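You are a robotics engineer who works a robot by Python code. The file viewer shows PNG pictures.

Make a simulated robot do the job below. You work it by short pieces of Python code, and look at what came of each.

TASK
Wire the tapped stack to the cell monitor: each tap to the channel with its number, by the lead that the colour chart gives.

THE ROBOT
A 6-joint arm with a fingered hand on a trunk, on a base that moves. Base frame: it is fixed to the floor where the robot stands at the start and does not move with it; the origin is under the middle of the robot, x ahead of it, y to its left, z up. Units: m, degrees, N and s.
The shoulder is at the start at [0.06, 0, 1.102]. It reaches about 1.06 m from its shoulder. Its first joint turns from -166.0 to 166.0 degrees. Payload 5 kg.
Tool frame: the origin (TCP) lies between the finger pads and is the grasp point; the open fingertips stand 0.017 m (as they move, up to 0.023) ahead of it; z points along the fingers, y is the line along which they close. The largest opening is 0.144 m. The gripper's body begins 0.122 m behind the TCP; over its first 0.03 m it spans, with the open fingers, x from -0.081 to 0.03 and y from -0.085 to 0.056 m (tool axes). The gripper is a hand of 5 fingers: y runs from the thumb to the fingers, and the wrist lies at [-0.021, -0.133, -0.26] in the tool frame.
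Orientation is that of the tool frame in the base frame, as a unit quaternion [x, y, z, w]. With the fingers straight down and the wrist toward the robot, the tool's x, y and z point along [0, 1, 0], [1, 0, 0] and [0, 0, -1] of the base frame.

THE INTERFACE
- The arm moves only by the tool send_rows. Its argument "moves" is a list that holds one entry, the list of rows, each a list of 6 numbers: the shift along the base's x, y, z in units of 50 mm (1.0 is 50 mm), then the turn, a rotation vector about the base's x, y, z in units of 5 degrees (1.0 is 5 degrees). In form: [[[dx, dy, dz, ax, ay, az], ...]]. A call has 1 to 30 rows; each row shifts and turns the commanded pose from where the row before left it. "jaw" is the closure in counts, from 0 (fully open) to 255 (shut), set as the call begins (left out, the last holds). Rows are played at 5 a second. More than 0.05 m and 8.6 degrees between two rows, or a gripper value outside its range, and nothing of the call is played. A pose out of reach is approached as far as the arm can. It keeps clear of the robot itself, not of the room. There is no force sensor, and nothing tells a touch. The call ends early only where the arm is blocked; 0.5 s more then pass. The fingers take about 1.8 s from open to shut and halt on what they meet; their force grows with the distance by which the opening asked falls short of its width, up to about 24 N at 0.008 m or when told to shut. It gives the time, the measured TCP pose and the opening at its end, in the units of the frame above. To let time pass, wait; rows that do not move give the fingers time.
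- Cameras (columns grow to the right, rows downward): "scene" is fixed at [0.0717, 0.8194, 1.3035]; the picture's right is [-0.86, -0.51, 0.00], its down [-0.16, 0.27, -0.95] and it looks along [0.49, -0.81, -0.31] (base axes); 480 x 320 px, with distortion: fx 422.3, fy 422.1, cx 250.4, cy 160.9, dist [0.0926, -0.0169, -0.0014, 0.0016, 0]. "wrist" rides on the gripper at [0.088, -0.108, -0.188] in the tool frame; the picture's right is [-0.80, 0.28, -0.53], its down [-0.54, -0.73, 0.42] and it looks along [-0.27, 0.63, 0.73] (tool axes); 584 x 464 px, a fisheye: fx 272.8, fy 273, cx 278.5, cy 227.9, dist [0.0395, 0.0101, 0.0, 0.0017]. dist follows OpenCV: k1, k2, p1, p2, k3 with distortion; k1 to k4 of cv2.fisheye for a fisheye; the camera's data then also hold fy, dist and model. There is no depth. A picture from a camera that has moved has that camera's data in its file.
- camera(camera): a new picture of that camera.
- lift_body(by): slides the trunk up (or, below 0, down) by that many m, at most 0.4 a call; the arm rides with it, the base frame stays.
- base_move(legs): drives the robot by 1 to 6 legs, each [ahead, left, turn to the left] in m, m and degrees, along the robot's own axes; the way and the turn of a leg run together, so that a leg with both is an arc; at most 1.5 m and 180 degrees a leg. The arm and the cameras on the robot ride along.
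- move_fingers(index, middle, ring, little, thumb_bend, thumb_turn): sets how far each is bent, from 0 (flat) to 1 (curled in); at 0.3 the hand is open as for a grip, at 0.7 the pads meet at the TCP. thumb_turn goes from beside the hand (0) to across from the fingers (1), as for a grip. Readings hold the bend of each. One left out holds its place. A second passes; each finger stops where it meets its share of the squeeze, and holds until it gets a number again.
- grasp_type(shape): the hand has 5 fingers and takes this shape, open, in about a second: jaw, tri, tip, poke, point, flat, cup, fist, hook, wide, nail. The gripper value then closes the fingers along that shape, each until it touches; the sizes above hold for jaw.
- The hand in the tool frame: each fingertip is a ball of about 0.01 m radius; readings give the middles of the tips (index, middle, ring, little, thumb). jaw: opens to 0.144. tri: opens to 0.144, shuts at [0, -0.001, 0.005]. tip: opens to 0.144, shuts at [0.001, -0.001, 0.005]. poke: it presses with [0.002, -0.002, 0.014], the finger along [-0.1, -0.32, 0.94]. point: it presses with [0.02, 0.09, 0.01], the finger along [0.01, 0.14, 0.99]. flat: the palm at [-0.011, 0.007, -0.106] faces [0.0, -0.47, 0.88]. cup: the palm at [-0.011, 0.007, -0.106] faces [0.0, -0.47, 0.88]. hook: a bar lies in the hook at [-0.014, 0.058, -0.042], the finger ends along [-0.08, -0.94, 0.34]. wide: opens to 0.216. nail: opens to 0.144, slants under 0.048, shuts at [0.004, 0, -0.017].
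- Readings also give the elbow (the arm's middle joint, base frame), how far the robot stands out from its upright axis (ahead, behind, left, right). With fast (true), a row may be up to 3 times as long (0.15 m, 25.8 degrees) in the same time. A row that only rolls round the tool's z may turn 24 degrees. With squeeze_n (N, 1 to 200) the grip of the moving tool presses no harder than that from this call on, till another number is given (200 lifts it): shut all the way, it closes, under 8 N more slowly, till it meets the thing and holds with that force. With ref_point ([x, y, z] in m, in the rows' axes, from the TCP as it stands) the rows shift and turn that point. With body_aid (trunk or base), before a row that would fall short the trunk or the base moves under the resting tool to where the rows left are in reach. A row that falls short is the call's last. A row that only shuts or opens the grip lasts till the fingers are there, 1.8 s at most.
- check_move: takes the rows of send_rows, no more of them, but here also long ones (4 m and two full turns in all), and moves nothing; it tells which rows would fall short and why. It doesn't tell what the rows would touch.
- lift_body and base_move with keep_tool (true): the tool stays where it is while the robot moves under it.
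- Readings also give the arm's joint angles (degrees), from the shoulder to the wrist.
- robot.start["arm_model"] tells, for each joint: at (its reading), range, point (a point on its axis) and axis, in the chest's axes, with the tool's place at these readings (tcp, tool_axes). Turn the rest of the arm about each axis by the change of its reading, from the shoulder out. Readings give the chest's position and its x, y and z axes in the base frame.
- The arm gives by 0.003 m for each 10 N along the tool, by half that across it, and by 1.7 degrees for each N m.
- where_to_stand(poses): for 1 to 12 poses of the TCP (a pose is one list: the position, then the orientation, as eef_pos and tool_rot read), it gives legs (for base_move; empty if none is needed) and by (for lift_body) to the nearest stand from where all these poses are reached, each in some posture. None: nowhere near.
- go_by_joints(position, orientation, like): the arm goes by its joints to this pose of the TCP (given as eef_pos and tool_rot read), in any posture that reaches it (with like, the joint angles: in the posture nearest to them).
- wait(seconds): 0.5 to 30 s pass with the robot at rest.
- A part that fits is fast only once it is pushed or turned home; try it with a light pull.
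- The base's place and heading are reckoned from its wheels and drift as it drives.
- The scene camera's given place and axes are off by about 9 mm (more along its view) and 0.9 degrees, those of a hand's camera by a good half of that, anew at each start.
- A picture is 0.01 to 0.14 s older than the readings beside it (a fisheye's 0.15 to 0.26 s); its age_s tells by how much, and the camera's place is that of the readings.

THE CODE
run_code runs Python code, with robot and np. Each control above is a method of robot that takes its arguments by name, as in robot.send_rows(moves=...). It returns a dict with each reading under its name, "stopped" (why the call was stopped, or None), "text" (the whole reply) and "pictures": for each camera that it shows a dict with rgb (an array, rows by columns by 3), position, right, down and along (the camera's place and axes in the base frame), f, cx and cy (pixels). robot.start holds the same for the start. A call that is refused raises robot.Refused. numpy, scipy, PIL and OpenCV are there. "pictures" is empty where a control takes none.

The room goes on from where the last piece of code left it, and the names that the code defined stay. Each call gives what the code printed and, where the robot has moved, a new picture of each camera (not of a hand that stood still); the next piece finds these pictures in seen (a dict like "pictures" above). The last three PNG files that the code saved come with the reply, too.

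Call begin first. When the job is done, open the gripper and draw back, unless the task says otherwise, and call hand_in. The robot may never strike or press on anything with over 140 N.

Request:
begin()

```text
The code runs in /workdir/runs/start0.
t: 0.0
eef_pos: [-0.0403, -0.4563, 1.0899]
tool_rot: [0.707, 0.707, 0.001, 0.0]
gripper_width: 0.1437
shape: jaw
bend: [0.3, 0.3, 0.3, 0.3, 0.3, 0.97]
fingertips: [[0.0091, 0.0808, 0.005], [-0.0164, 0.0826, 0.0064], [-0.0393, 0.0831, -0.0001], [-0.0619, 0.0803, -0.0256], [-0.0002, -0.0824, 0.0031]]
joint angles: [116.0, 14.4, 0.0, 92.7, -3.3, 110.9, -156.7]
elbow: [0.0039, -0.1149, 1.4374]
trunk travel left (down, up): [-0.511, 0.079]
robot x, y, heading: [0.0007, 0.0034, -0.1]
stands out: [0.319, 0.319, 0.319, 0.545]
chest position: [-0.0018, -0.0006, 1.1012]
chest axes: [[1.0, 0.0, 0.0009], [0.0, 1.0, 0.0009], [-0.0009, -0.0009, 1.0]]
at 0 s; pictures: scene, wrist
```

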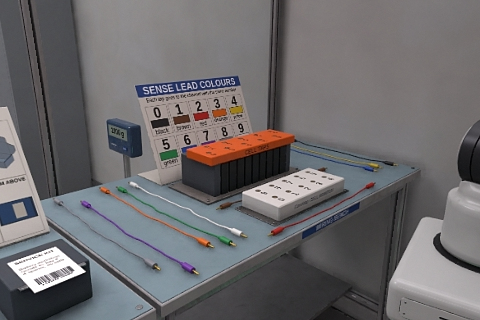

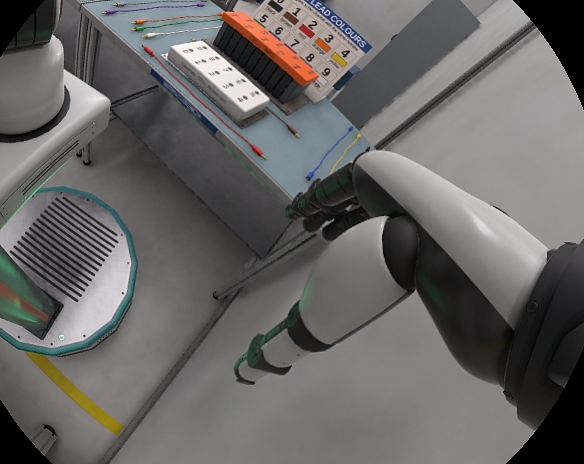

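```python
from PIL import Image
import cv2
s=robot.start
for k,v in s.items():
    if k!='pictures': print(k,v)
for k,p in s['pictures'].items():
    print(k,{a:b for a,b in p.items() if a!='rgb'})
Image.fromarray(s['pictures']['scene']['rgb']).resize((1440,960),Image.LANCZOS).save('s.png')
Image.fromarray(s['pictures']['wrist']['rgb'][0:220,90:400]).resize((1240,880),Image.LANCZOS).save('w.png')
```

```text
stopped None
text t: 0.0
eef_pos: [-0.0403, -0.4563, 1.0899]
tool_rot: [0.707, 0.707, 0.001, 0.0]
gripper_width: 0.1437
shape: jaw
bend: [0.3, 0.3, 0.3, 0.3, 0.3, 0.97]
fingertips: [[0.0091, 0.0808, 0.005], [-0.0164, 0.0826, 0.0064], [-0.0393, 0.0831, -0.0001], [-0.0619, 0.0803, -0.0256], [-0.0002, -0.0824, 0.0031]]
joint angles: [116.0, 14.4, 0.0, 92.7, -3.3, 110.9, -156.7]
elbow: [0.0039, -0.1149, 1.4374]
trunk travel left (down, up): [-0.511, 0.079]
robot x, y, heading: [0.0007, 0.0034, -0.1]
stands out: [0.319, 0.319, 0.319, 0.545]
chest position: [-0.0018, -0.0006, 1.1012]
chest axes: [[1.0, 0.0, 0.0009], [0.0, 1.0, 0.0009], [-0.0009, -0.0009, 1.0]]
t 0.0
eef_pos [-0.0403, -0.4563, 1.0899]
tool_rot [0.707, 0.707, 0.001, 0.0]
gripper_width 0.1437
shape jaw
bend [0.3, 0.3, 0.3, 0.3, 0.3, 0.97]
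fingertips [[0.0091, 0.0808, 0.005], [-0.0164, 0.0826, 0.0064], [-0.0393, 0.0831, -0.0001], [-0.0619, 0.0803, -0.0256], [-0.0002, -0.0824, 0.0031]]
joint angles [116.0, 14.4, 0.0, 92.7, -3.3, 110.9, -156.7]
elbow [0.0039, -0.1149, 1.4374]
trunk travel left (down, up) [-0.511, 0.079]
robot x, y, heading [0.0007, 0.0034, -0.1]
stands out [0.319, 0.319, 0.319, 0.545]
chest position [-0.0018, -0.0006, 1.1012]
chest axes [[1.0, 0.0, 0.0009], [0.0, 1.0, 0.0009], [-0.0009, -0.0009, 1.0]]
arm_model {'at': [116.03, 14.4, 0.0, 92.67, -3.25, 110.92, -156.75], 'range': [[-164.0, 164.0], [-84.0, 118.0], [0.0, 0.0], [2.0, 147.0], [-164.0, 164.0], [-164.0, 164.0], [-172.0, 172.0]], 'point': [[0.0608, 0.0008, -0.1714], [0.061, 0.001, 0.0002], [0.0495, -0.0226, 0.103], [0.006, -0.1119, 0.3332], [-0.0541, -0.235, 0.3322], [-0.1712, -0.4747, 0.2507], [-0.1291, -0.4748, 0.1947]], 'axis': [[-0.0009, -0.0009, -1.0], [0.8986, -0.4388, -0.0004], [0.0, 0.0, 0.0], [0.8986, -0.4388, -0.0004], [-0.4197, -0.8593, -0.2924], [0.5732, -0.7962, -0.1936], [0.601, -0.0012, -0.7992]], 'slides': [False, False, False, False, False, False, False], 'tcp': [-0.0381, -0.4537, -0.0097], 'tool_axes': [[0.0008, 1.0, -0.0009], [1.0, -0.0008, -0.001], [-0.001, -0.0009, -1.0]]}
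scene {'position': array([0.0717, 0.8194, 1.3035]), 'right': array([-0.8577, -0.5142,  0.    ]), 'down': array([-0.1608,  0.2682, -0.9498]), 'along': array([ 0.4884, -0.8147, -0.3127]), 'f': 422.3, 'cx': 250.4, 'cy': 160.9, 'fy': 422.1, 'dist': array([ 0.0926, -0.0169, -0.0014,  0.0016,  0.    ]), 'model': 'radial', 'age_s': 0.08}
wrist {'position': array([-0.1483, -0.3683,  1.2801]), 'right': array([ 0.2848, -0.7959,  0.5343]), 'down': array([-0.725 , -0.5435, -0.4232]), 'along': array([ 0.6272, -0.2668, -0.7318]), 'f': 272.8, 'cx': 278.5, 'cy': 227.9, 'fy': 273.0, 'dist': array([0.0395, 0.0101, 0.    , 0.0017]), 'model': 'fisheye', 'age_s': 0.217}
at 0 s; pictures: s.png, w.png
```

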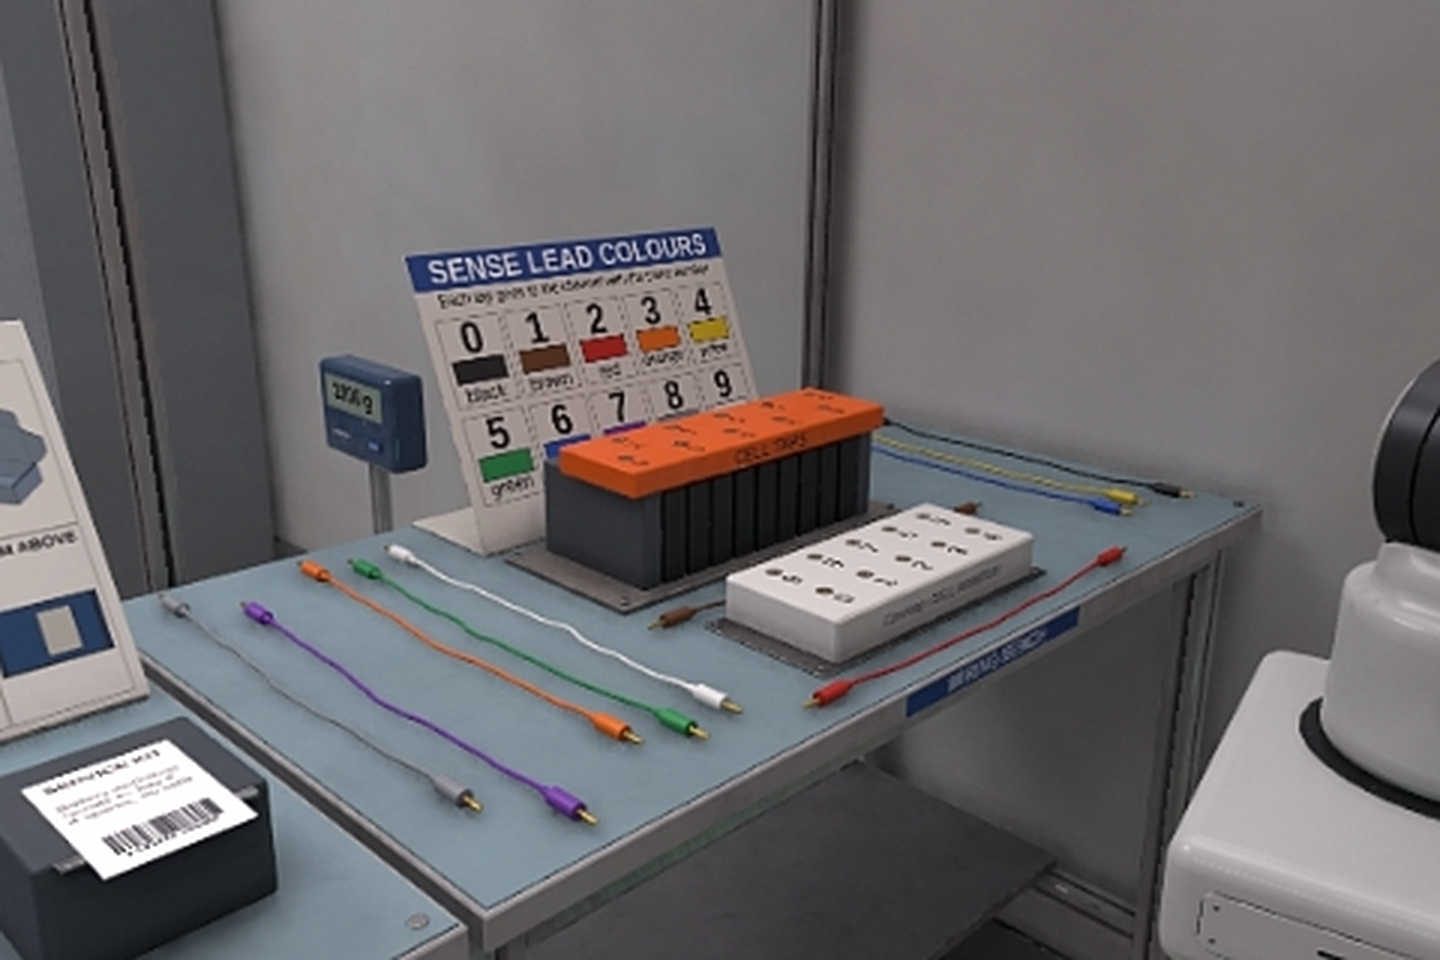

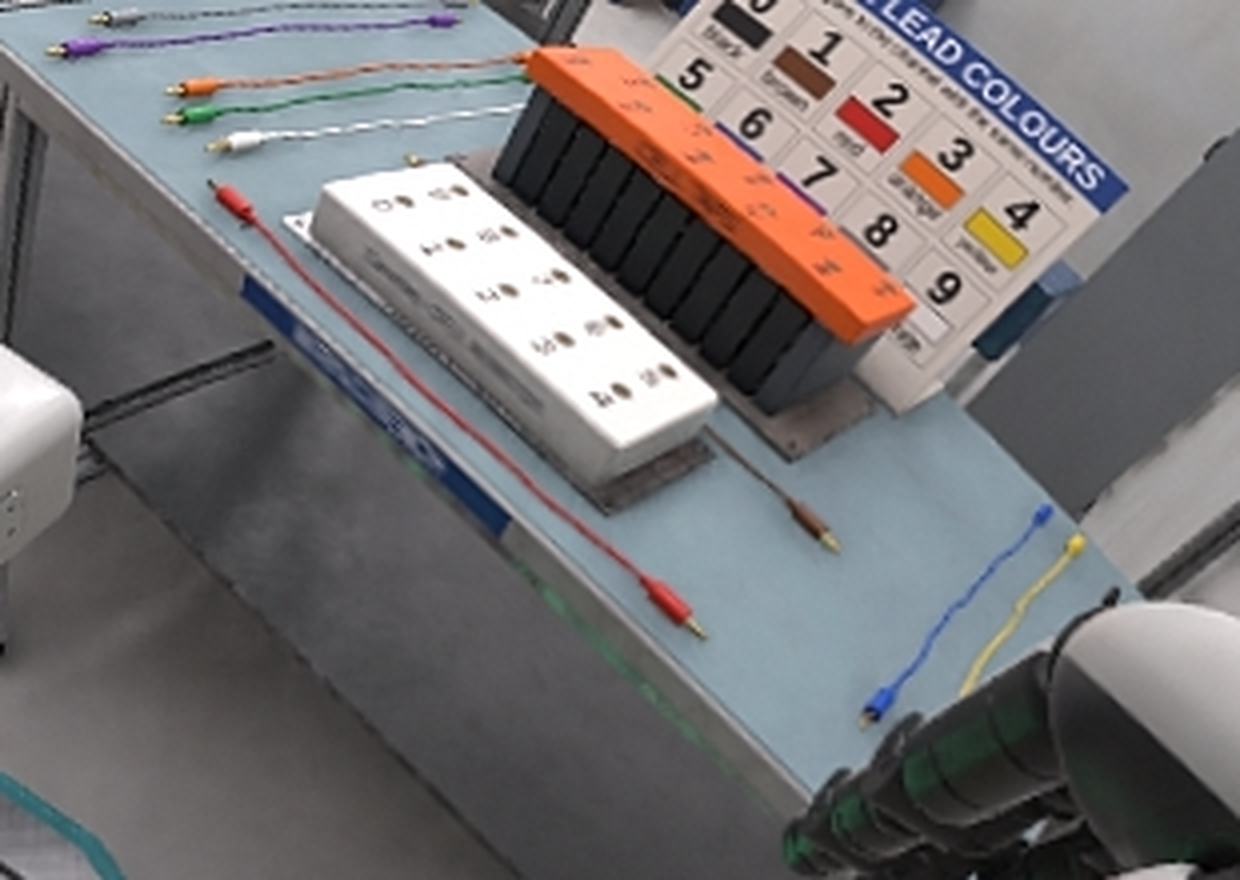

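```python
import os
print(os.getcwd())
lib=r'''
import numpy as np, cv2
from PIL import Image, ImageDraw
from scipy.spatial.transform import Rotation as Rot
np.set_printoptions(precision=4,suppress=True,linewidth=150)
def Kof(p): return np.array([[p['f'],0,p['cx']],[0,p['fy'],p['cy']],[0,0,1.]])
def Rof(p):
    M=np.array([p['right'],p['down'],p['along']]).T
    u,s,vt=np.linalg.svd(M); return u@vt
def ray(p,uv):
    uv=np.array(uv,float).reshape(-1,1,2)
    if p['model']=='fisheye':
        d=np.array(p['dist'],float)
        x=(uv[:,0,0]-p['cx'])/p['f']; y=(uv[:,0,1]-p['cy'])/p['fy']
        td=np.hypot(x,y); t=td.copy()
        for i in range(12):
            g=t*(1+d[0]*t**2+d[1]*t**4+d[2]*t**6+d[3]*t**8)-td
            t=t-g/(1+3*d[0]*t**2+5*d[1]*t**4+7*d[2]*t**6+9*d[3]*t**8)
        s=np.sin(t)/np.maximum(td,1e-9)
        v=np.stack([x*s,y*s,np.cos(t)],1)
    else:
        n=cv2.undistortPoints(uv,Kof(p),np.array(p['dist'],float))[:,0]
        v=np.c_[n,np.ones(len(n))]; v/=np.linalg.norm(v,axis=1)[:,None]
    v=v@Rof(p).T
    return v[0] if len(v)==1 else v
def projc(p,c):
    d=np.array(p['dist'],float)
    if p['model']=='fisheye':
        r=np.hypot(c[:,0],c[:,1]); t=np.arctan2(r,c[:,2])
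        td=t*(1+d[0]*t**2+d[1]*t**4+d[2]*t**6+d[3]*t**8)
        s=td/np.maximum(r,1e-12)
        return np.stack([p['cx']+p['f']*c[:,0]*s,p['cy']+p['fy']*c[:,1]*s],1)
    x=c[:,0]/c[:,2];y=c[:,1]/c[:,2];r2=x*x+y*y
    k=1+d[0]*r2+d[1]*r2*r2+d[4]*r2**3
    xd=x*k+2*d[2]*x*y+d[3]*(r2+2*x*x); yd=y*k+d[2]*(r2+2*y*y)+2*d[3]*x*y
    return np.stack([p['cx']+p['f']*xd,p['cy']+p['fy']*yd],1)
def proj(p,X):
    X=np.array(X,float); one=X.ndim==1
    c=(X.reshape(-1,3)-p['position'])@Rof(p)
    o=projc(p,c)
    return o[0] if one else o
def onz(p,uv,z):
    v=ray(p,uv); o=np.array(p['position'])
    if v.ndim==1: return o+v*(z-o[2])/v[2]
    return o+v*((z-o[2])/v[:,2])[:,None]
def tri(obs):
    A=np.zeros((3,3));b=np.zeros(3)
    for p,uv in obs:
        v=ray(p,uv);M=np.eye(3)-np.outer(v,v);A+=M;b+=M@p['position']
    X=np.linalg.solve(A,b)
    return X,[np.round(proj(p,X)-np.array(uv),1) for p,uv in obs]
def crop(p,box,sc,name,marks=None,grid=None):
    x0,y0,x1,y1=[int(b) for b in box]
    im=Image.fromarray(p['rgb']).crop((x0,y0,x1,y1)).resize((int((x1-x0)*sc),int((y1-y0)*sc)),Image.BICUBIC)
    d=ImageDraw.Draw(im)
    if grid:
        for x in range((x0//grid+1)*grid,x1,grid):
            X=(x-x0+.5)*sc; d.line([X,0,X,8],fill=(255,255,0)); d.text((X+2,8),str(x),fill=(255,255,0))
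        for y in range((y0//grid+1)*grid,y1,grid):
            Y=(y-y0+.5)*sc; d.line([0,Y,8,Y],fill=(255,255,0)); d.text((10,Y-5),str(y),fill=(255,255,0))
    if marks is not None:
        for m in marks:
            X=(m[0]-x0+.5)*sc;Y=(m[1]-y0+.5)*sc
            d.line([X-5,Y,X+5,Y],fill=(255,0,255));d.line([X,Y-5,X,Y+5],fill=(255,0,255))
    if name: im.save(name)
    return im
def ortho(p,xr,yr,z,res,name,marks=None,grid=0.02):
    # picture up = +x, picture right = -y
    xs=np.arange(xr[1],xr[0],-res); ys=np.arange(yr[1],yr[0],-res)
    Y,X=np.meshgrid(ys,xs)
    uv=proj(p,np.stack([X.ravel(),Y.ravel(),np.full(X.size,z)],1)).astype(np.float32)
    a=cv2.remap(p['rgb'],uv[:,0].reshape(X.shape),uv[:,1].reshape(X.shape),cv2.INTER_CUBIC)
    im=Image.fromarray(a); d=ImageDraw.Draw(im)
    if grid:
        for x in np.arange(np.ceil(xr[0]/grid)*grid,xr[1],grid):
            v=(xr[1]-x)/res; d.line([0,v,8,v],fill=(255,255,0)); d.text((10,v-5),'%.2f'%x,fill=(255,255,0))
        for y in np.arange(np.ceil(yr[0]/grid)*grid,yr[1],grid):
            u=(yr[1]-y)/res; d.line([u,0,u,8],fill=(255,255,0)); d.text((u-10,10),'%.2f'%y,fill=(255,255,0))
    if marks is not None:
        for m in marks:
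            u=(yr[1]-m[1])/res; v=(xr[1]-m[0])/res
            d.line([u-5,v,u+5,v],fill=(255,0,255));d.line([u,v-5,u,v+5],fill=(255,0,255))
    if name: im.save(name)
    return im
'''
open('lib.py','w').write(lib); exec(lib)
S0=s['pictures']['scene'];W0=s['pictures']['wrist']
def sw(a,b): return tri([(S0,np.array(a)/3-.5),(W0,np.array(b)/4+[90,0]-.5)])
print('red L',sw((832,692),(235,202)))
print('red R',sw((1110,557),(668,602)))
print('white',sw((710,697),(245,141)))
print('purple',sw((565,802),(88,48)))
print('blue',sw((1105,507),(880,702)))
print('mon0',sw((823,591),(404,202)))
print('mon4',sw((972,530),(621,391)))
print('mon9',sw((923,516),(668,372)))
print('stack corner',sw((636,476),(543,47)))
print('stack corner',sw((884,407),(862,325)))
```

```text
/workdir/runs/start0
red L (array([0.4811, 0.0228, 0.8453]), [array([-1.5, -2.9]), array([-1.8,  2. ])])
red R (array([ 0.3858, -0.3944,  0.84  ]), [array([-1.8, -3.1]), array([-3.,  3.])])
white (array([0.5585, 0.0779, 0.8449]), [array([-1.3, -2.9]), array([-1.6,  1.9])])
purple (array([0.5611, 0.251 , 0.8448]), [array([-1.4, -3.2]), array([-1.5,  1.7])])
blue (array([ 0.4365, -0.5521,  0.8383]), [array([-1.5, -3.1]), array([-3. ,  2.9])])
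mon0 (array([ 0.5403, -0.0739,  0.8825]), [array([-1.1, -2.6]), array([-1.7,  2. ])])
mon4 (array([ 0.4904, -0.2873,  0.8818]), [array([-1.2, -2.8]), array([-2.3,  2.5])])
mon9 (array([ 0.5476, -0.3009,  0.8821]), [array([-1.1, -2.9]), array([-2.3,  2.4])])
stack corner (array([ 0.7178, -0.0506,  0.9672]), [array([-1.1, -3.9]), array([-2.2,  2.6])])
stack corner (array([ 0.6344, -0.3893,  0.964 ]), [array([-0.7, -2.8]), array([-2.2,  2.3])])
at 0 s; pictures: none, as the robot has not moved
```

```python
ims=[]
for sh in ['tip','nail','tri']:
    r=robot.grasp_type(shape=sh)
    print(sh,r['gripper_width'],r['bend'],r['fingertips'])
    for j in [170,210,235,255]:
        r=robot.send_rows(moves=[[[0]*6]*2],jaw=j)
        print('  ',j,r['t'],r['gripper_width'],r['bend'],r['fingertips'],r['eef_pos'])
        if j in(210,): ims.append(r['pictures']['wrist']['rgb'])
print(r['text'])
Image.fromarray(np.hstack(ims)).save('a.png')
```

```text
tip 0.1399 [0.32, 0.9, 0.94, 0.93, 0.31, 0.97] [[0.0003, 0.0757, 0.0057], [-0.0135, -0.0047, -0.0599], [-0.0375, -0.0116, -0.0762], [-0.0525, -0.0135, -0.0803], [-0.0002, -0.0824, 0.0031]]
   170 3.9 0.0458 [0.56, 0.93, 0.95, 0.96, 0.57, 1.0] [[0.0001, 0.0331, 0.0059], [-0.0123, -0.0049, -0.0671], [-0.0351, -0.0108, -0.0782], [-0.0507, -0.0118, -0.0883], [-0.0007, -0.0357, 0.0038]] [-0.0395, -0.4559, 1.0913]
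   210 5.3 0.0224 [0.62, 0.93, 0.95, 0.96, 0.63, 1.0] [[0.0012, 0.0225, 0.0058], [-0.0131, -0.0063, -0.0671], [-0.0351, -0.0108, -0.0782], [-0.0523, -0.0118, -0.0878], [-0.0005, -0.0239, 0.0042]] [-0.0396, -0.4561, 1.0913]
Traceback (most recent call last):
  File "code3", line 9, in <module>
    if j in(210,): ims.append(r['pictures']['wrist']['rgb'])
                              ~~~~~~~~~~~~~^^^^^^^^^
KeyError: 'wrist'
at 5 s; pictures: scene, wrist
```

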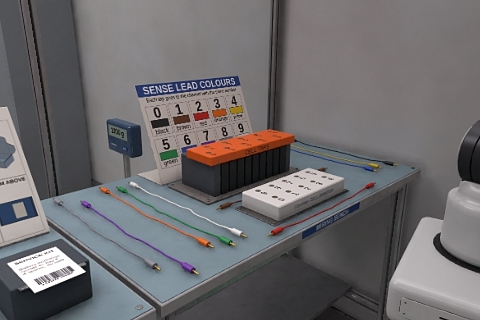

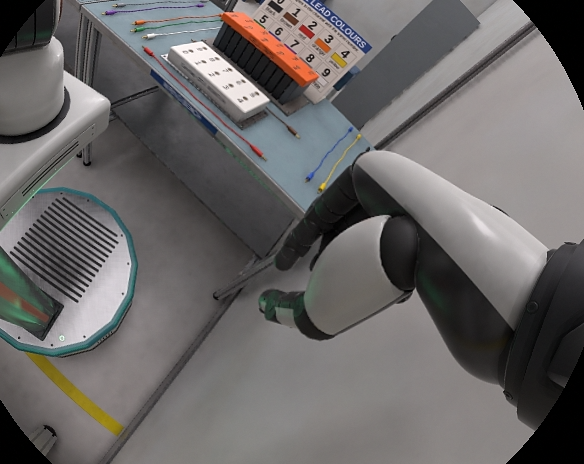

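```python
print(r['text'], r['pictures'].keys())
def cam(c='wrist'): return robot.camera(camera=c)['pictures'][c]
ims=[]
for j in [235,255]:
    r=robot.send_rows(moves=[[[0]*6]*2],jaw=j)
    print('  ',j,r['t'],r['gripper_width'],r['bend'],r['fingertips'],r['eef_pos'])
ims.append(cam()['rgb'][140:380,200:440])
for sh in ['nail']:
    r=robot.grasp_type(shape=sh)
    print(sh,r['gripper_width'],r['bend'],r['fingertips'])
    for j in [170,200,220,235,255]:
        r=robot.send_rows(moves=[[[0]*6]*2],jaw=j)
        print('  ',j,r['t'],r['gripper_width'],r['bend'],r['fingertips'],r['eef_pos'])
        if j in(200,255): ims.append(cam()['rgb'][140:380,200:440])
print(r['text'])
Image.fromarray(np.hstack(ims)).resize((1800,600),Image.BICUBIC).save('a.png')
```

```text
t: 5.3
eef_pos: [-0.0396, -0.4561, 1.0913]
tool_rot: [0.707, 0.707, 0.001, 0.0]
gripper_width: 0.0224
shape: tip
bend: [0.62, 0.93, 0.95, 0.96, 0.63, 1.0]
fingertips: [[0.0012, 0.0225, 0.0058], [-0.0131, -0.0063, -0.0671], [-0.0351, -0.0108, -0.0782], [-0.0523, -0.0118, -0.0878], [-0.0005, -0.0239, 0.0042]]
joint angles: [116.0, 14.2, 0.0, 92.8, -3.3, 111.0, -156.7]
elbow: [0.0025, -0.1132, 1.4377]
joints allow a turn about the tool's z of: [100.0, -10.0]
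trunk travel left (down, up): [-0.511, 0.079]
robot x, y, heading: [0.0007, 0.0034, -0.1]
stands out: [0.319, 0.319, 0.319, 0.544]
chest position: [-0.0018, -0.0006, 1.1012]
chest axes: [[1.0, 0.0, 0.0009], [0.0, 1.0, 0.0009], [-0.0009, -0.0009, 1.0]] dict_keys([])
   235 6.5 0.01 [0.66, 0.93, 0.95, 0.96, 0.67, 1.0] [[0.0013, 0.0142, 0.0056], [-0.0136, -0.0044, -0.0676], [-0.0353, -0.0099, -0.0785], [-0.0523, -0.0118, -0.0878], [0.0004, -0.0162, 0.0036]] [-0.0396, -0.4561, 1.0913]
   255 7.5 0.0 [0.69, 0.95, 0.97, 0.98, 0.7, 1.0] [[0.0021, 0.0063, 0.0055], [-0.0124, -0.006, -0.071], [-0.0351, -0.0099, -0.0818], [-0.0514, -0.0106, -0.0915], [-0.0008, -0.0096, 0.0036]] [-0.0396, -0.4561, 1.0913]
nail 0.1326 [0.33, 0.95, 0.96, 0.97, 0.34, 0.98] [[-0.0004, 0.0726, 0.0064], [-0.0118, -0.008, -0.0705], [-0.0361, -0.0106, -0.0806], [-0.0512, -0.0118, -0.0905], [0.0005, -0.0795, 0.0042]]
   170 11.7 0.0483 [0.67, 0.93, 0.95, 0.96, 0.48, 1.0] [[0.0026, 0.0341, -0.0161], [-0.0134, -0.0058, -0.0667], [-0.035, -0.009, -0.0786], [-0.0512, -0.0121, -0.0881], [0.0018, -0.0339, -0.0174]] [-0.0396, -0.4561, 1.0913]
   200 13.2 0.0302 [0.71, 0.93, 0.95, 0.96, 0.48, 1.0] [[0.0037, 0.026, -0.0158], [-0.0134, -0.0058, -0.0667], [-0.0348, -0.0105, -0.079], [-0.0512, -0.0121, -0.0881], [0.0031, -0.0267, -0.0182]] [-0.0396, -0.4561, 1.0913]
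   220 14.7 0.0193 [0.72, 0.93, 0.95, 0.96, 0.49, 1.0] [[0.0045, 0.0203, -0.0149], [-0.012, -0.0055, -0.0673], [-0.0348, -0.0099, -0.0783], [-0.0519, -0.0121, -0.0883], [0.0033, -0.0211, -0.0177]] [-0.0396, -0.4561, 1.0913]
   235 15.9 0.0094 [0.73, 0.93, 0.95, 0.96, 0.52, 1.0] [[0.004, 0.0164, -0.0156], [-0.012, -0.0055, -0.0673], [-0.0345, -0.0099, -0.0798], [-0.0519, -0.0121, -0.0883], [0.0031, -0.0171, -0.018]] [-0.0396, -0.4561, 1.0913]
   255 17.2 0.0002 [0.75, 0.96, 0.98, 0.99, 0.58, 1.0] [[0.005, 0.0079, -0.0165], [-0.0119, -0.005, -0.0741], [-0.0342, -0.0106, -0.0851], [-0.0513, -0.0094, -0.0935], [0.0036, -0.0082, -0.0195]] [-0.0397, -0.4561, 1.0913]
t: 17.2
eef_pos: [-0.0397, -0.4561, 1.0913]
tool_rot: [0.707, 0.707, 0.001, 0.0]
gripper_width: 0.0002
shape: nail
bend: [0.75, 0.96, 0.98, 0.99, 0.58, 1.0]
fingertips: [[0.005, 0.0079, -0.0165], [-0.0119, -0.005, -0.0741], [-0.0342, -0.0106, -0.0851], [-0.0513, -0.0094, -0.0935], [0.0036, -0.0082, -0.0195]]
joint angles: [116.0, 14.2, 0.0, 92.8, -3.3, 111.0, -156.7]
elbow: [0.0025, -0.1132, 1.4377]
joints allow a turn about the tool's z of: [100.0, -10.0]
trunk travel left (down, up): [-0.511, 0.079]
robot x, y, heading: [0.0007, 0.0034, -0.1]
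stands out: [0.319, 0.319, 0.319, 0.544]
chest position: [-0.0018, -0.0006, 1.1012]
chest axes: [[1.0, 0.0, 0.0009], [0.0, 1.0, 0.0009], [-0.0009, -0.0009, 1.0]]
at 17 s; pictures: scene, wrist, a.png
```

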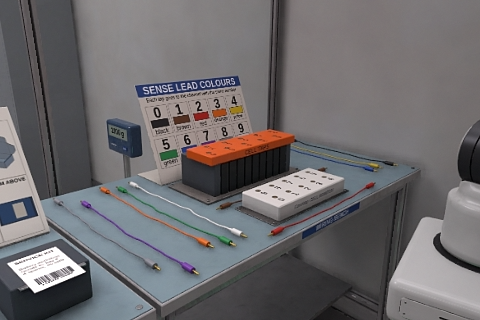

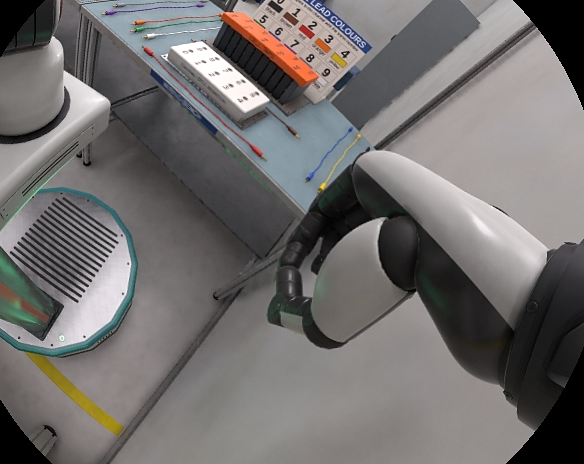

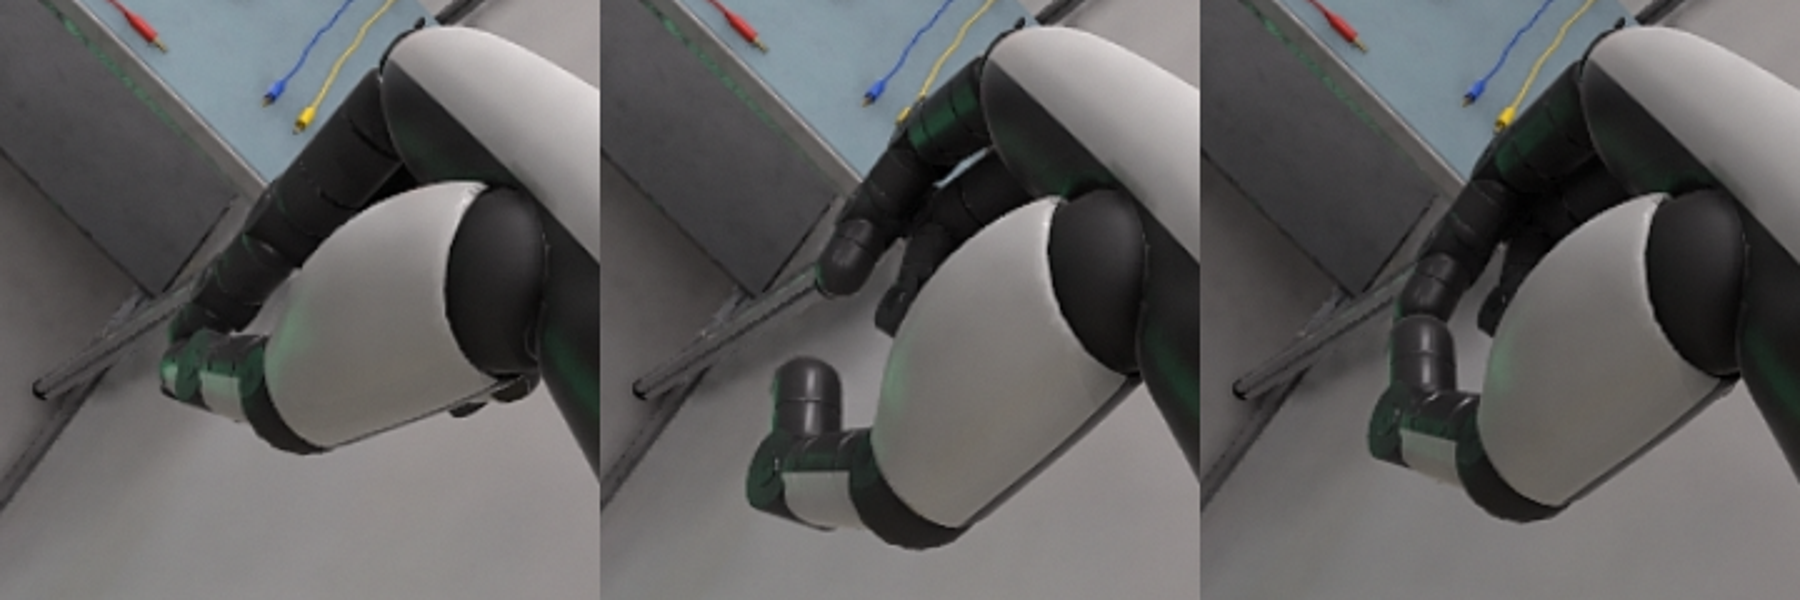

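```python
lib2=r'''
from scipy.optimize import least_squares
AM=robot.start['arm_model']
JI=[0,1,3,4,5,6]
AX=np.array(AM['axis']);PT=np.array(AM['point']);AT=np.array(AM['at']);RG=np.array(AM['range'])
T0R=np.array(AM['tool_axes']).T; u_,s_,vt_=np.linalg.svd(T0R); T0R=u_@vt_
ST={'r':None}
def fk(q,chest=None,Rc=None,allp=False):
    if chest is None:
        chest=np.array(ST['r']['chest position']); Rc=np.array(ST['r']['chest axes']).T
    R=np.eye(3);t=np.zeros(3);pts=[]
    for i in JI:
        pts.append(Rc@(R@PT[i]+t)+chest)
        Ri=Rot.from_rotvec(AX[i]/np.linalg.norm(AX[i])*np.radians(q[i]-AT[i])).as_matrix()
        t=R@(PT[i]-Ri@PT[i])+t; R=R@Ri
    p=Rc@(R@np.array(AM['tcp'])+t)+chest
    if allp: return p,Rc@R@T0R,pts
    return p,Rc@R@T0R
def ik(p,R,q0,chest=None,Rc=None):
    q0=np.array(q0,float)
    def f(x):
        q=q0.copy();q[JI]=x
        a,B=fk(q,chest,Rc)
        return np.r_[(a-p)*5,Rot.from_matrix(B@R.T).as_rotvec()]
    o=least_squares(f,np.clip(q0[JI],RG[JI,0]+.01,RG[JI,1]-.01),bounds=(RG[JI,0],RG[JI,1]),x_scale=50,max_nfev=60)
    q=q0.copy();q[JI]=o.x
    return q,np.linalg.norm(o.fun)
def ikall(p,R,chest=None,Rc=None):
    out=[]
    if chest is None:
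        chest=np.array(ST['r']['chest position']); Rc=np.array(ST['r']['chest axes']).T
    w=Rc.T@(p+R@np.array([-0.021,-0.133,-0.26])-chest)
    a=-np.degrees(np.arctan2(w[1],w[0]-0.06))
    for j5,j6 in [(0,70),(0,-70),(100,70),(-100,70),(100,-70),(-100,-70)]:
        for j7 in(-100,0,100):
            q,e=ik(p,R,[a,20,0,90,j5,j6,j7],chest,Rc)
            if e<2e-3 and not any(np.abs(q-o).max()<3 for o in out): out.append(q)
    return out
def upd(r):
    ST['r']=r; return r
def pose():
    r=ST['r']; return np.array(r['eef_pos']),Rot.from_quat(r['tool_rot']).as_matrix()
def Rz(a): return Rot.from_euler('z',a,degrees=True).as_matrix()
DOWN=np.array([0,0,-1.])
def hv(a): return np.array([np.cos(np.radians(a)),np.sin(np.radians(a)),0])
def Rxz(x,z):
    z=z/np.linalg.norm(z);x=x-z*(x@z);x/=np.linalg.norm(x);return np.array([x,np.cross(z,x),z]).T
def Rpick(az,al):
    # pin points along azimuth az; pin in tool = (cos al,0,sin al)
    c,s=np.cos(np.radians(al)),np.sin(np.radians(al));h=hv(az)
    return Rxz(h*c-DOWN*s,DOWN*c+h*s)
def Rins(az,al):
    c,s=np.cos(np.radians(al)),np.sin(np.radians(al));h=hv(az)
    return Rxz(DOWN*c-h*s,h*c+DOWN*s)
def cam(c='wrist'):
    r=upd(robot.camera(camera=c)); p=dict(r['pictures'][c]); p['tp'],p['tR']=pose(); p['q']=r['joint angles']; p['tips']=r['fingertips']; return p
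'''
open('lib2.py','w').write(lib2); exec(lib2)
w=cam(); print(ST['r']['text'])
print(fk(ST['r']['joint angles']),pose())
for name,p,R in [('down',[.5,-.1,1.1],Rpick(90,0))]+[('pick%d'%a,[.6,-.1,.85],Rpick(a,30)) for a in (-13,32,77,122,167,212,257,302)]+[('ins%d'%a,[.6,-.2,.95],Rins(a,30)) for a in (-103,-58,-13,32,77)]:
    print(name,[np.round(q[JI]).tolist() for q in ikall(np.array(p),R)])
```

```text
Traceback (most recent call last):
  File "code5", line 60, in <module>
    w=cam(); print(ST['r']['text'])
KeyError: 'eef_pos'
at 17 s; pictures: none, as the robot has not moved
```

```python
print(ST['r'].keys(), ST['r']['text'])
lib3=r'''
def cam(c='wrist'):
    r=robot.camera(camera=c); p=dict(r['pictures'][c]); p['tp'],p['tR']=pose(); p['q']=ST['r']['joint angles']; p['tips']=ST['r']['fingertips']; return p
'''
exec(lib3)
upd(robot.wait(seconds=0.5))
w=cam()
print(fk(ST['r']['joint angles']),pose())
print('cam in tool',w['tR'].T@(w['position']-w['tp']),w['tR'].T@Rof(w))
for name,p,R in [('down',[.5,-.1,1.1],Rpick(90,0))]+[('pick%d'%a,[.6,-.1,.85],Rpick(a,30)) for a in (-13,32,77,122,167,212,257,302)]+[('ins%d'%a,[.6,-.2,.95],Rins(a,30)) for a in (-103,-58,-13,32,77)]:
    print(name,[np.round(q[JI]).tolist() for q in ikall(np.array(p),R)])
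```

```text
dict_keys(['stopped', 'text', 'taken', 'pictures']) taken
(array([-0.0392, -0.4533,  1.092 ]), array([[ 0.001 ,  1.    , -0.0003],
       [ 1.    , -0.001 ,  0.0006],
       [ 0.0006, -0.0003, -1.    ]])) (array([-0.0396, -0.4561,  1.0913]), array([[-0.    ,  1.    ,  0.0014],
       [ 1.    , -0.    ,  0.0014],
       [ 0.0014,  0.0014, -1.    ]]))
cam in tool [ 0.0879 -0.1082 -0.1901] [[-0.7961 -0.5431 -0.267 ]
 [ 0.2849 -0.7255  0.6264]
 [-0.5339  0.4226  0.7323]]
down [[22.0, -18.0, 126.0, 9.0, 45.0, -46.0], [22.0, -18.0, 126.0, -148.0, -45.0, 158.0]]
pick-13 [[-8.0, 26.0, 124.0, -88.0, 55.0, 168.0], [-8.0, 26.0, 124.0, 122.0, -55.0, 17.0]]
pick32 [[11.0, 19.0, 138.0, 32.0, -27.0, 37.0], [11.0, 19.0, 138.0, -162.0, 27.0, -157.0]]
pick77 [[30.0, 27.0, 123.0, 85.0, 39.0, -102.0], [30.0, 27.0, 123.0, -75.0, -39.0, 98.0]]
pick122 [[30.0, 44.0, 92.0, 32.0, 75.0, -106.0], [30.0, 44.0, 92.0, -106.0, -75.0, 116.0]]
pick167 [[22.0, 62.0, 58.0, -7.0, 116.0, -135.0], [22.0, 62.0, 58.0, -109.0, -116.0, 123.0]]
pick212 [[10.0, 74.0, 36.0, -55.0, 155.0, 172.0], [10.0, 73.0, 36.0, -103.0, -155.0, 124.0]]
pick257 [[-1.0, 61.0, 59.0, -62.0, 131.0, 159.0], [-1.0, 61.0, 58.0, -146.0, -131.0, 74.0]]
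pick302 [[-9.0, 43.0, 93.0, -65.0, 92.0, 160.0]]
ins-103 [[-5.0, 25.0, 118.0, -112.0, 68.0, 50.0], [-5.0, 25.0, 118.0, 105.0, -68.0, -93.0]]
ins-58 [[16.0, 10.0, 142.0, 13.0, -45.0, -60.0]]
ins-13 [[43.0, 20.0, 127.0, -68.0, -71.0, -15.0], [43.0, 20.0, 127.0, 72.0, 71.0, 126.0]]
ins32 [[45.0, 43.0, 88.0, 16.0, 115.0, 113.0], [45.0, 43.0, 88.0, -88.0, -115.0, 10.0]]
ins77 []
at 18 s; pictures: scene, wrist
```

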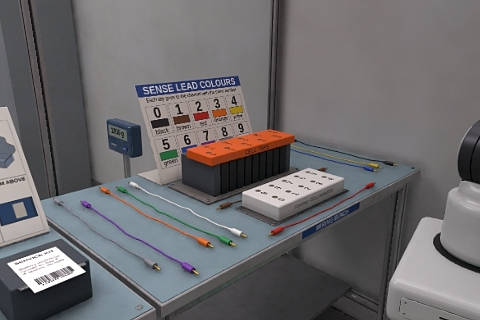

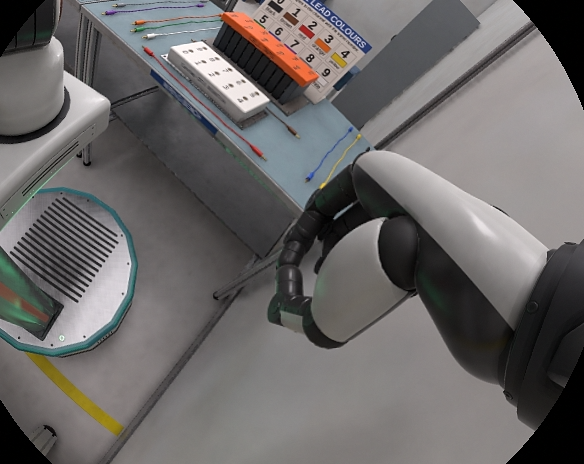

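```python
lib4=r'''
def rows_to(p0,R0,p1,R1,step=0.03,ang=6.0):
    dp=np.array(p1)-p0; rv=Rot.from_matrix(R1@R0.T).as_rotvec(degrees=True)
    n=int(max(1,np.ceil(np.linalg.norm(dp)/step-1e-9),np.ceil(np.linalg.norm(rv)/ang-1e-9)))
    return [list(np.r_[dp/n/0.05,rv/n/5.0]) for i in range(n)]
def send(rows,**kw):
    rows=[[float(x) for x in r] for r in rows]
    for i in range(0,len(rows),30):
        r=upd(robot.send_rows(moves=[rows[i:i+30]],**kw))
        if r['stopped']:
            print('STOPPED:',r['stopped']); break
    return r
def move(p1,R1=None,step=0.03,ang=6.0,quiet=False,**kw):
    p0,R0=pose()
    if R1 is None: R1=R0
    r=send(rows_to(p0,R0,np.array(p1,float),R1,step,ang),**kw)
    p,R=pose()
    if not quiet: print('t',r['t'],'p',p,'err mm',np.round((p-p1)*1000,1),'deg %.1f'%np.degrees(Rot.from_matrix(R@R1.T).magnitude()),'q',np.array(r['joint angles'])[JI],'w',r['gripper_width'])
    return r
def check(p1,R1=None):
    p0,R0=pose()
    if R1 is None: R1=R0
    return robot.check_move(moves=[[[float(x) for x in r] for r in rows_to(p0,R0,np.array(p1,float),R1,0.2,30)]])['text']
'''
open('lib4.py','w').write(lib3+lib4); exec(lib4)
upd(robot.grasp_type(shape='tip'))
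R=Rpick(90,0)
print(check([0.3,-0.42,1.12],R))
move([0.3,-0.42,1.12],R,jaw=255)
V=[cam()]
move([0.46,-0.25,1.08],R)
V.append(cam())
print(ST['r']['text'])
Image.fromarray(np.hstack([v['rgb'] for v in V])).save('a.png')
```

```text
every row is in reach
fingertips at the last pose, as now bent (base frame): [[0.378, -0.419, 1.115], [0.296, -0.431, 1.187], [0.291, -0.453, 1.2], [0.29, -0.47, 1.209], [0.218, -0.418, 1.117]]
t 23.0 p [ 0.3023 -0.4188  1.1194] err mm [ 2.3  1.2 -0.6] deg 0.2 q [  76.     1.3  104.4   15.1   81.8 -112. ] w 0.0386
t 26.0 p [ 0.459  -0.2494  1.0801] err mm [-1.   0.6  0.1] deg 0.2 q [ 45.6  -8.9 120.6  21.6  54.4 -80.2] w 0.0001
t: 26.0
eef_pos: [0.459, -0.2494, 1.0801]
tool_rot: [0.707, 0.707, -0.001, -0.001]
gripper_width: 0.0001
shape: tip
bend: [0.7, 1.0, 1.0, 1.0, 0.7, 1.0]
fingertips: [[0.0025, 0.0058, 0.0065], [-0.0122, -0.0037, -0.0828], [-0.0352, -0.0056, -0.0934], [-0.0523, -0.0073, -0.0994], [0.0007, -0.0084, 0.0046]]
joint angles: [45.6, -8.9, 0.0, 120.6, 21.6, 54.4, -80.2]
elbow: [0.0469, 0.0095, 1.4585]
joints allow a turn about the tool's z of: [20.0, -80.0]
trunk travel left (down, up): [-0.511, 0.079]
robot x, y, heading: [0.0007, 0.0034, -0.1]
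stands out: [0.52, 0.319, 0.319, 0.339]
chest position: [0.001, 0.0003, 1.1016]
chest axes: [[1.0, 0.0, -0.0003], [0.0, 1.0, 0.0001], [0.0003, -0.0001, 1.0]]
at 26 s; pictures: scene, wrist, a.png
```

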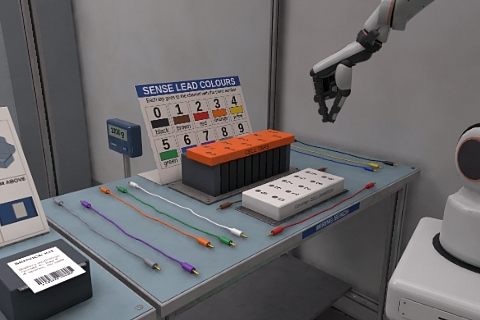

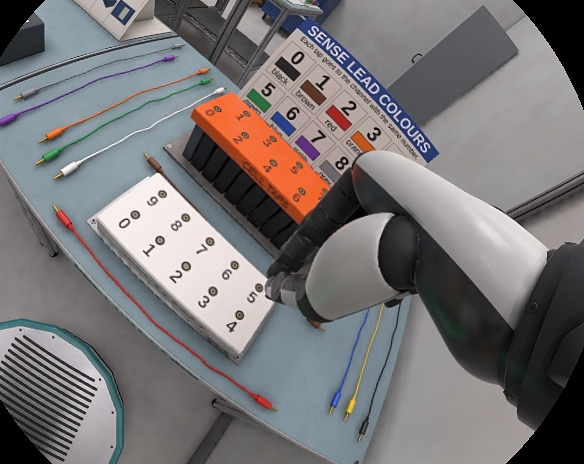

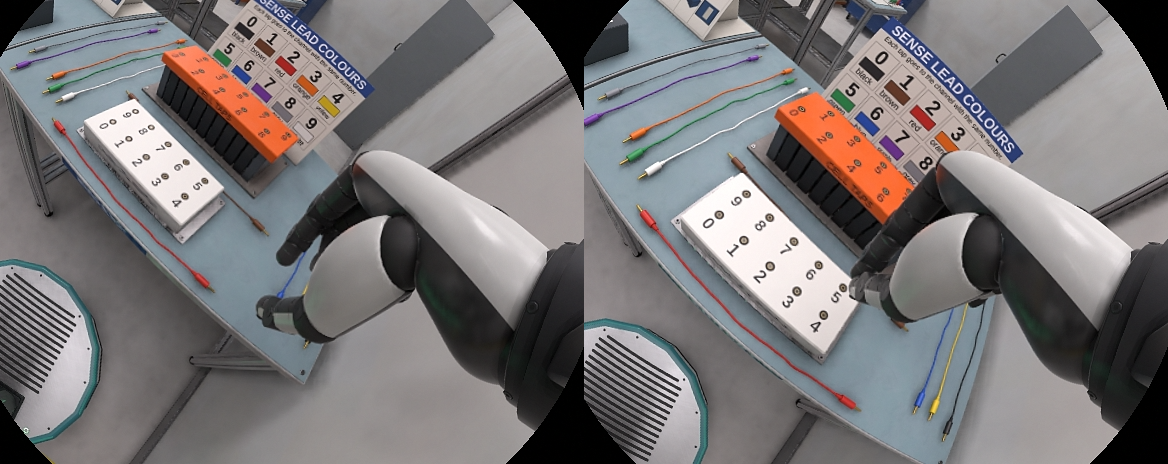

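```python
print('chart TR',tri([(V[0],(375,84)),(V[1],(439,155))]))
print('chart TL',tri([(S0,(135,85)),(V[1],(308,19))]))
print('chart TR',tri([(S0,(237.5,75.5)),(V[0],(375,84)),(V[1],(439,155))]))
print('mon0',tri([(V[0],(115,122)),(V[1],(135,215))]))
print('mon4',tri([(V[0],(185,197)),(V[1],(239,315))]))
crop(V[1],(210,10,450,200),5,'a.png')
ortho(V[1],(0.3,1.0),(-0.75,0.4),0.84,0.0008,'b.png',grid=0.05)
```

```text
chart TR (array([ 0.8769, -0.4851,  1.1477]), [array([-1.4,  1.4]), array([ 1.7, -1.4])])
chart TL (array([ 1.022 , -0.0965,  1.1264]), [array([-0.4, -1.7]), array([-1.3,  1.7])])
chart TR (array([ 0.9165, -0.5002,  1.1309]), [array([ 0.2, -4.3]), array([-1.6,  4.8]), array([-3.2, -2.3])])
mon0 (array([ 0.5386, -0.0828,  0.8876]), [array([-0.9,  0.2]), array([ 1.2, -0.3])])
mon4 (array([ 0.487 , -0.2937,  0.8874]), [array([-0.1,  0. ]), array([ 0.1, -0.1])])
at 26 s; pictures: a.png, b.png
```

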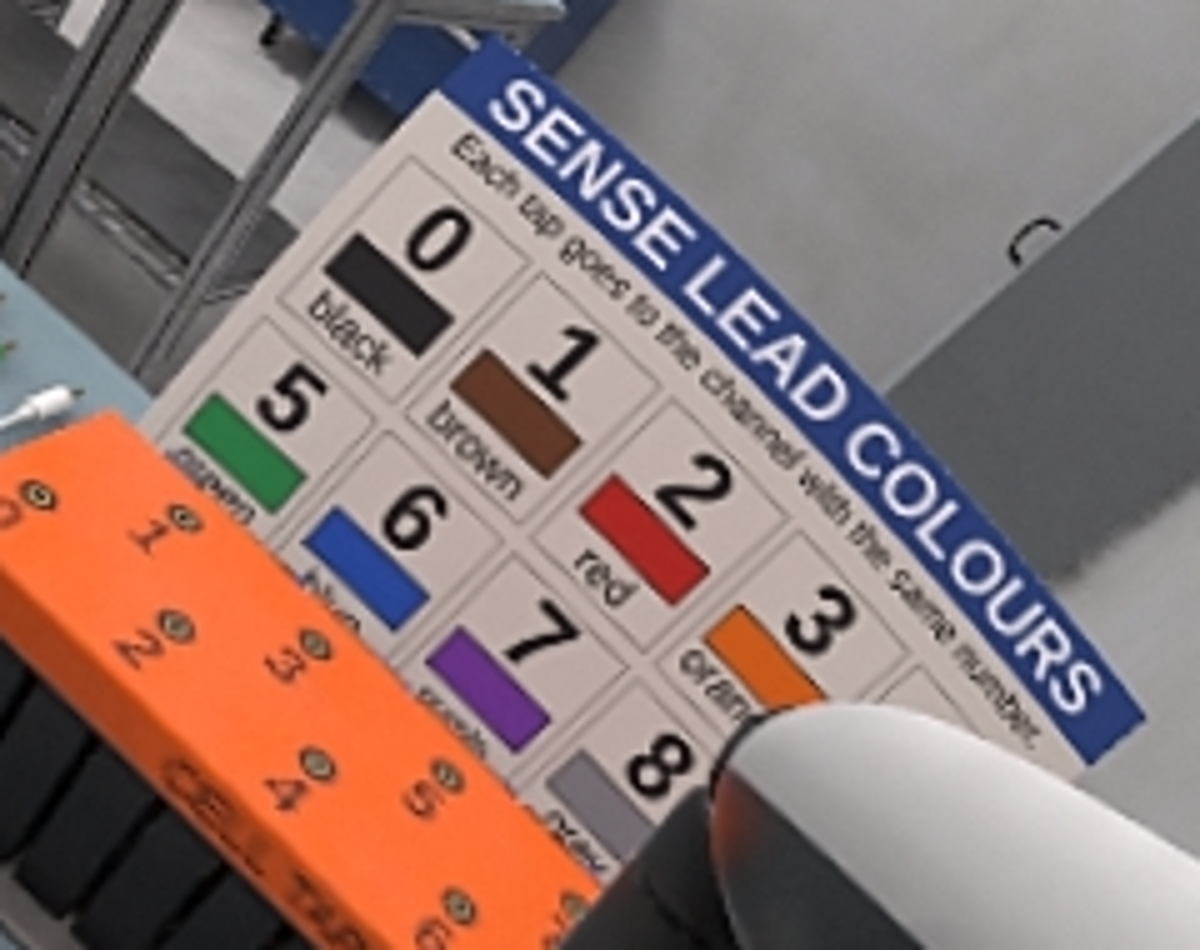

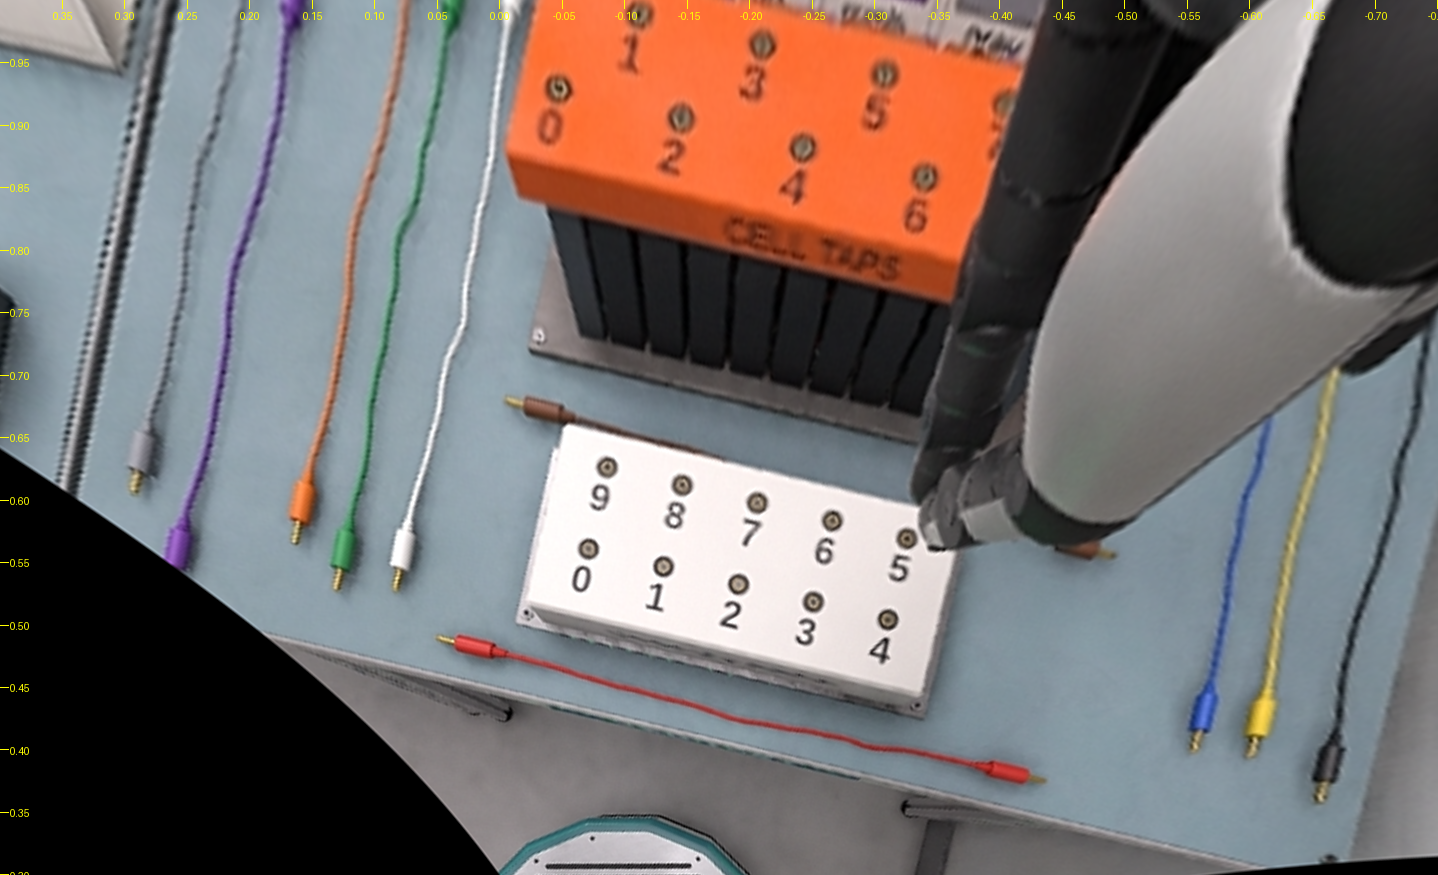

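```python
def look(p,R,**kw):
    move(p,R,**kw); upd(robot.wait(seconds=0.5)); v=cam(); V.append(v); return v
look([0.55,-0.33,1.0],Rpick(90,0))
look([0.60,-0.36,1.06],Rpick(90,0))
look([0.70,-0.40,1.05],Rpick(90,0))
look([0.72,-0.28,1.05],Rpick(110,10))
look([0.62,-0.18,1.04],Rpick(130,20))
look([0.55,-0.15,1.0],Rpick(150,20))
Image.fromarray(np.vstack([np.hstack([v['rgb'] for v in V[2:5]]),np.hstack([v['rgb'] for v in V[5:8]])])).save('a.png')
```

```text
t 27.6 p [ 0.5504 -0.332   1.0006] err mm [ 0.4 -2.   0.6] deg 0.3 q [ 44.8  14.8 105.5  29.8  46.3 -85. ] w 0.0001
t 29.9 p [ 0.6018 -0.3581  1.0608] err mm [1.8 1.9 0.8] deg 0.4 q [ 43.   19.5  90.1  19.9  54.5 -76.2] w 0.0001
t 31.6 p [ 0.6961 -0.3999  1.0521] err mm [-3.9  0.1  2.1] deg 0.2 q [ 39.9  37.5  64.2  12.8  61.  -69.2] w 0.0001
t 33.6 p [ 0.7179 -0.2803  1.0497] err mm [-2.1 -0.3 -0.3] deg 0.5 q [ 34.8  41.4  59.   14.8  80.3 -85.6] w 0.0001
t 35.5 p [ 0.6191 -0.1794  1.0413] err mm [-0.9  0.6  1.3] deg 0.8 q [  33.7   33.4   75.6   12.8   96.5 -107. ] w 0.0001
t 37.3 p [ 0.5496 -0.15    0.9978] err mm [-0.4  0.  -2.2] deg 0.6 q [  31.5   31.8   84.     3.7  103.6 -127. ] w 0.0001
at 38 s; pictures: scene, wrist, a.png
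```

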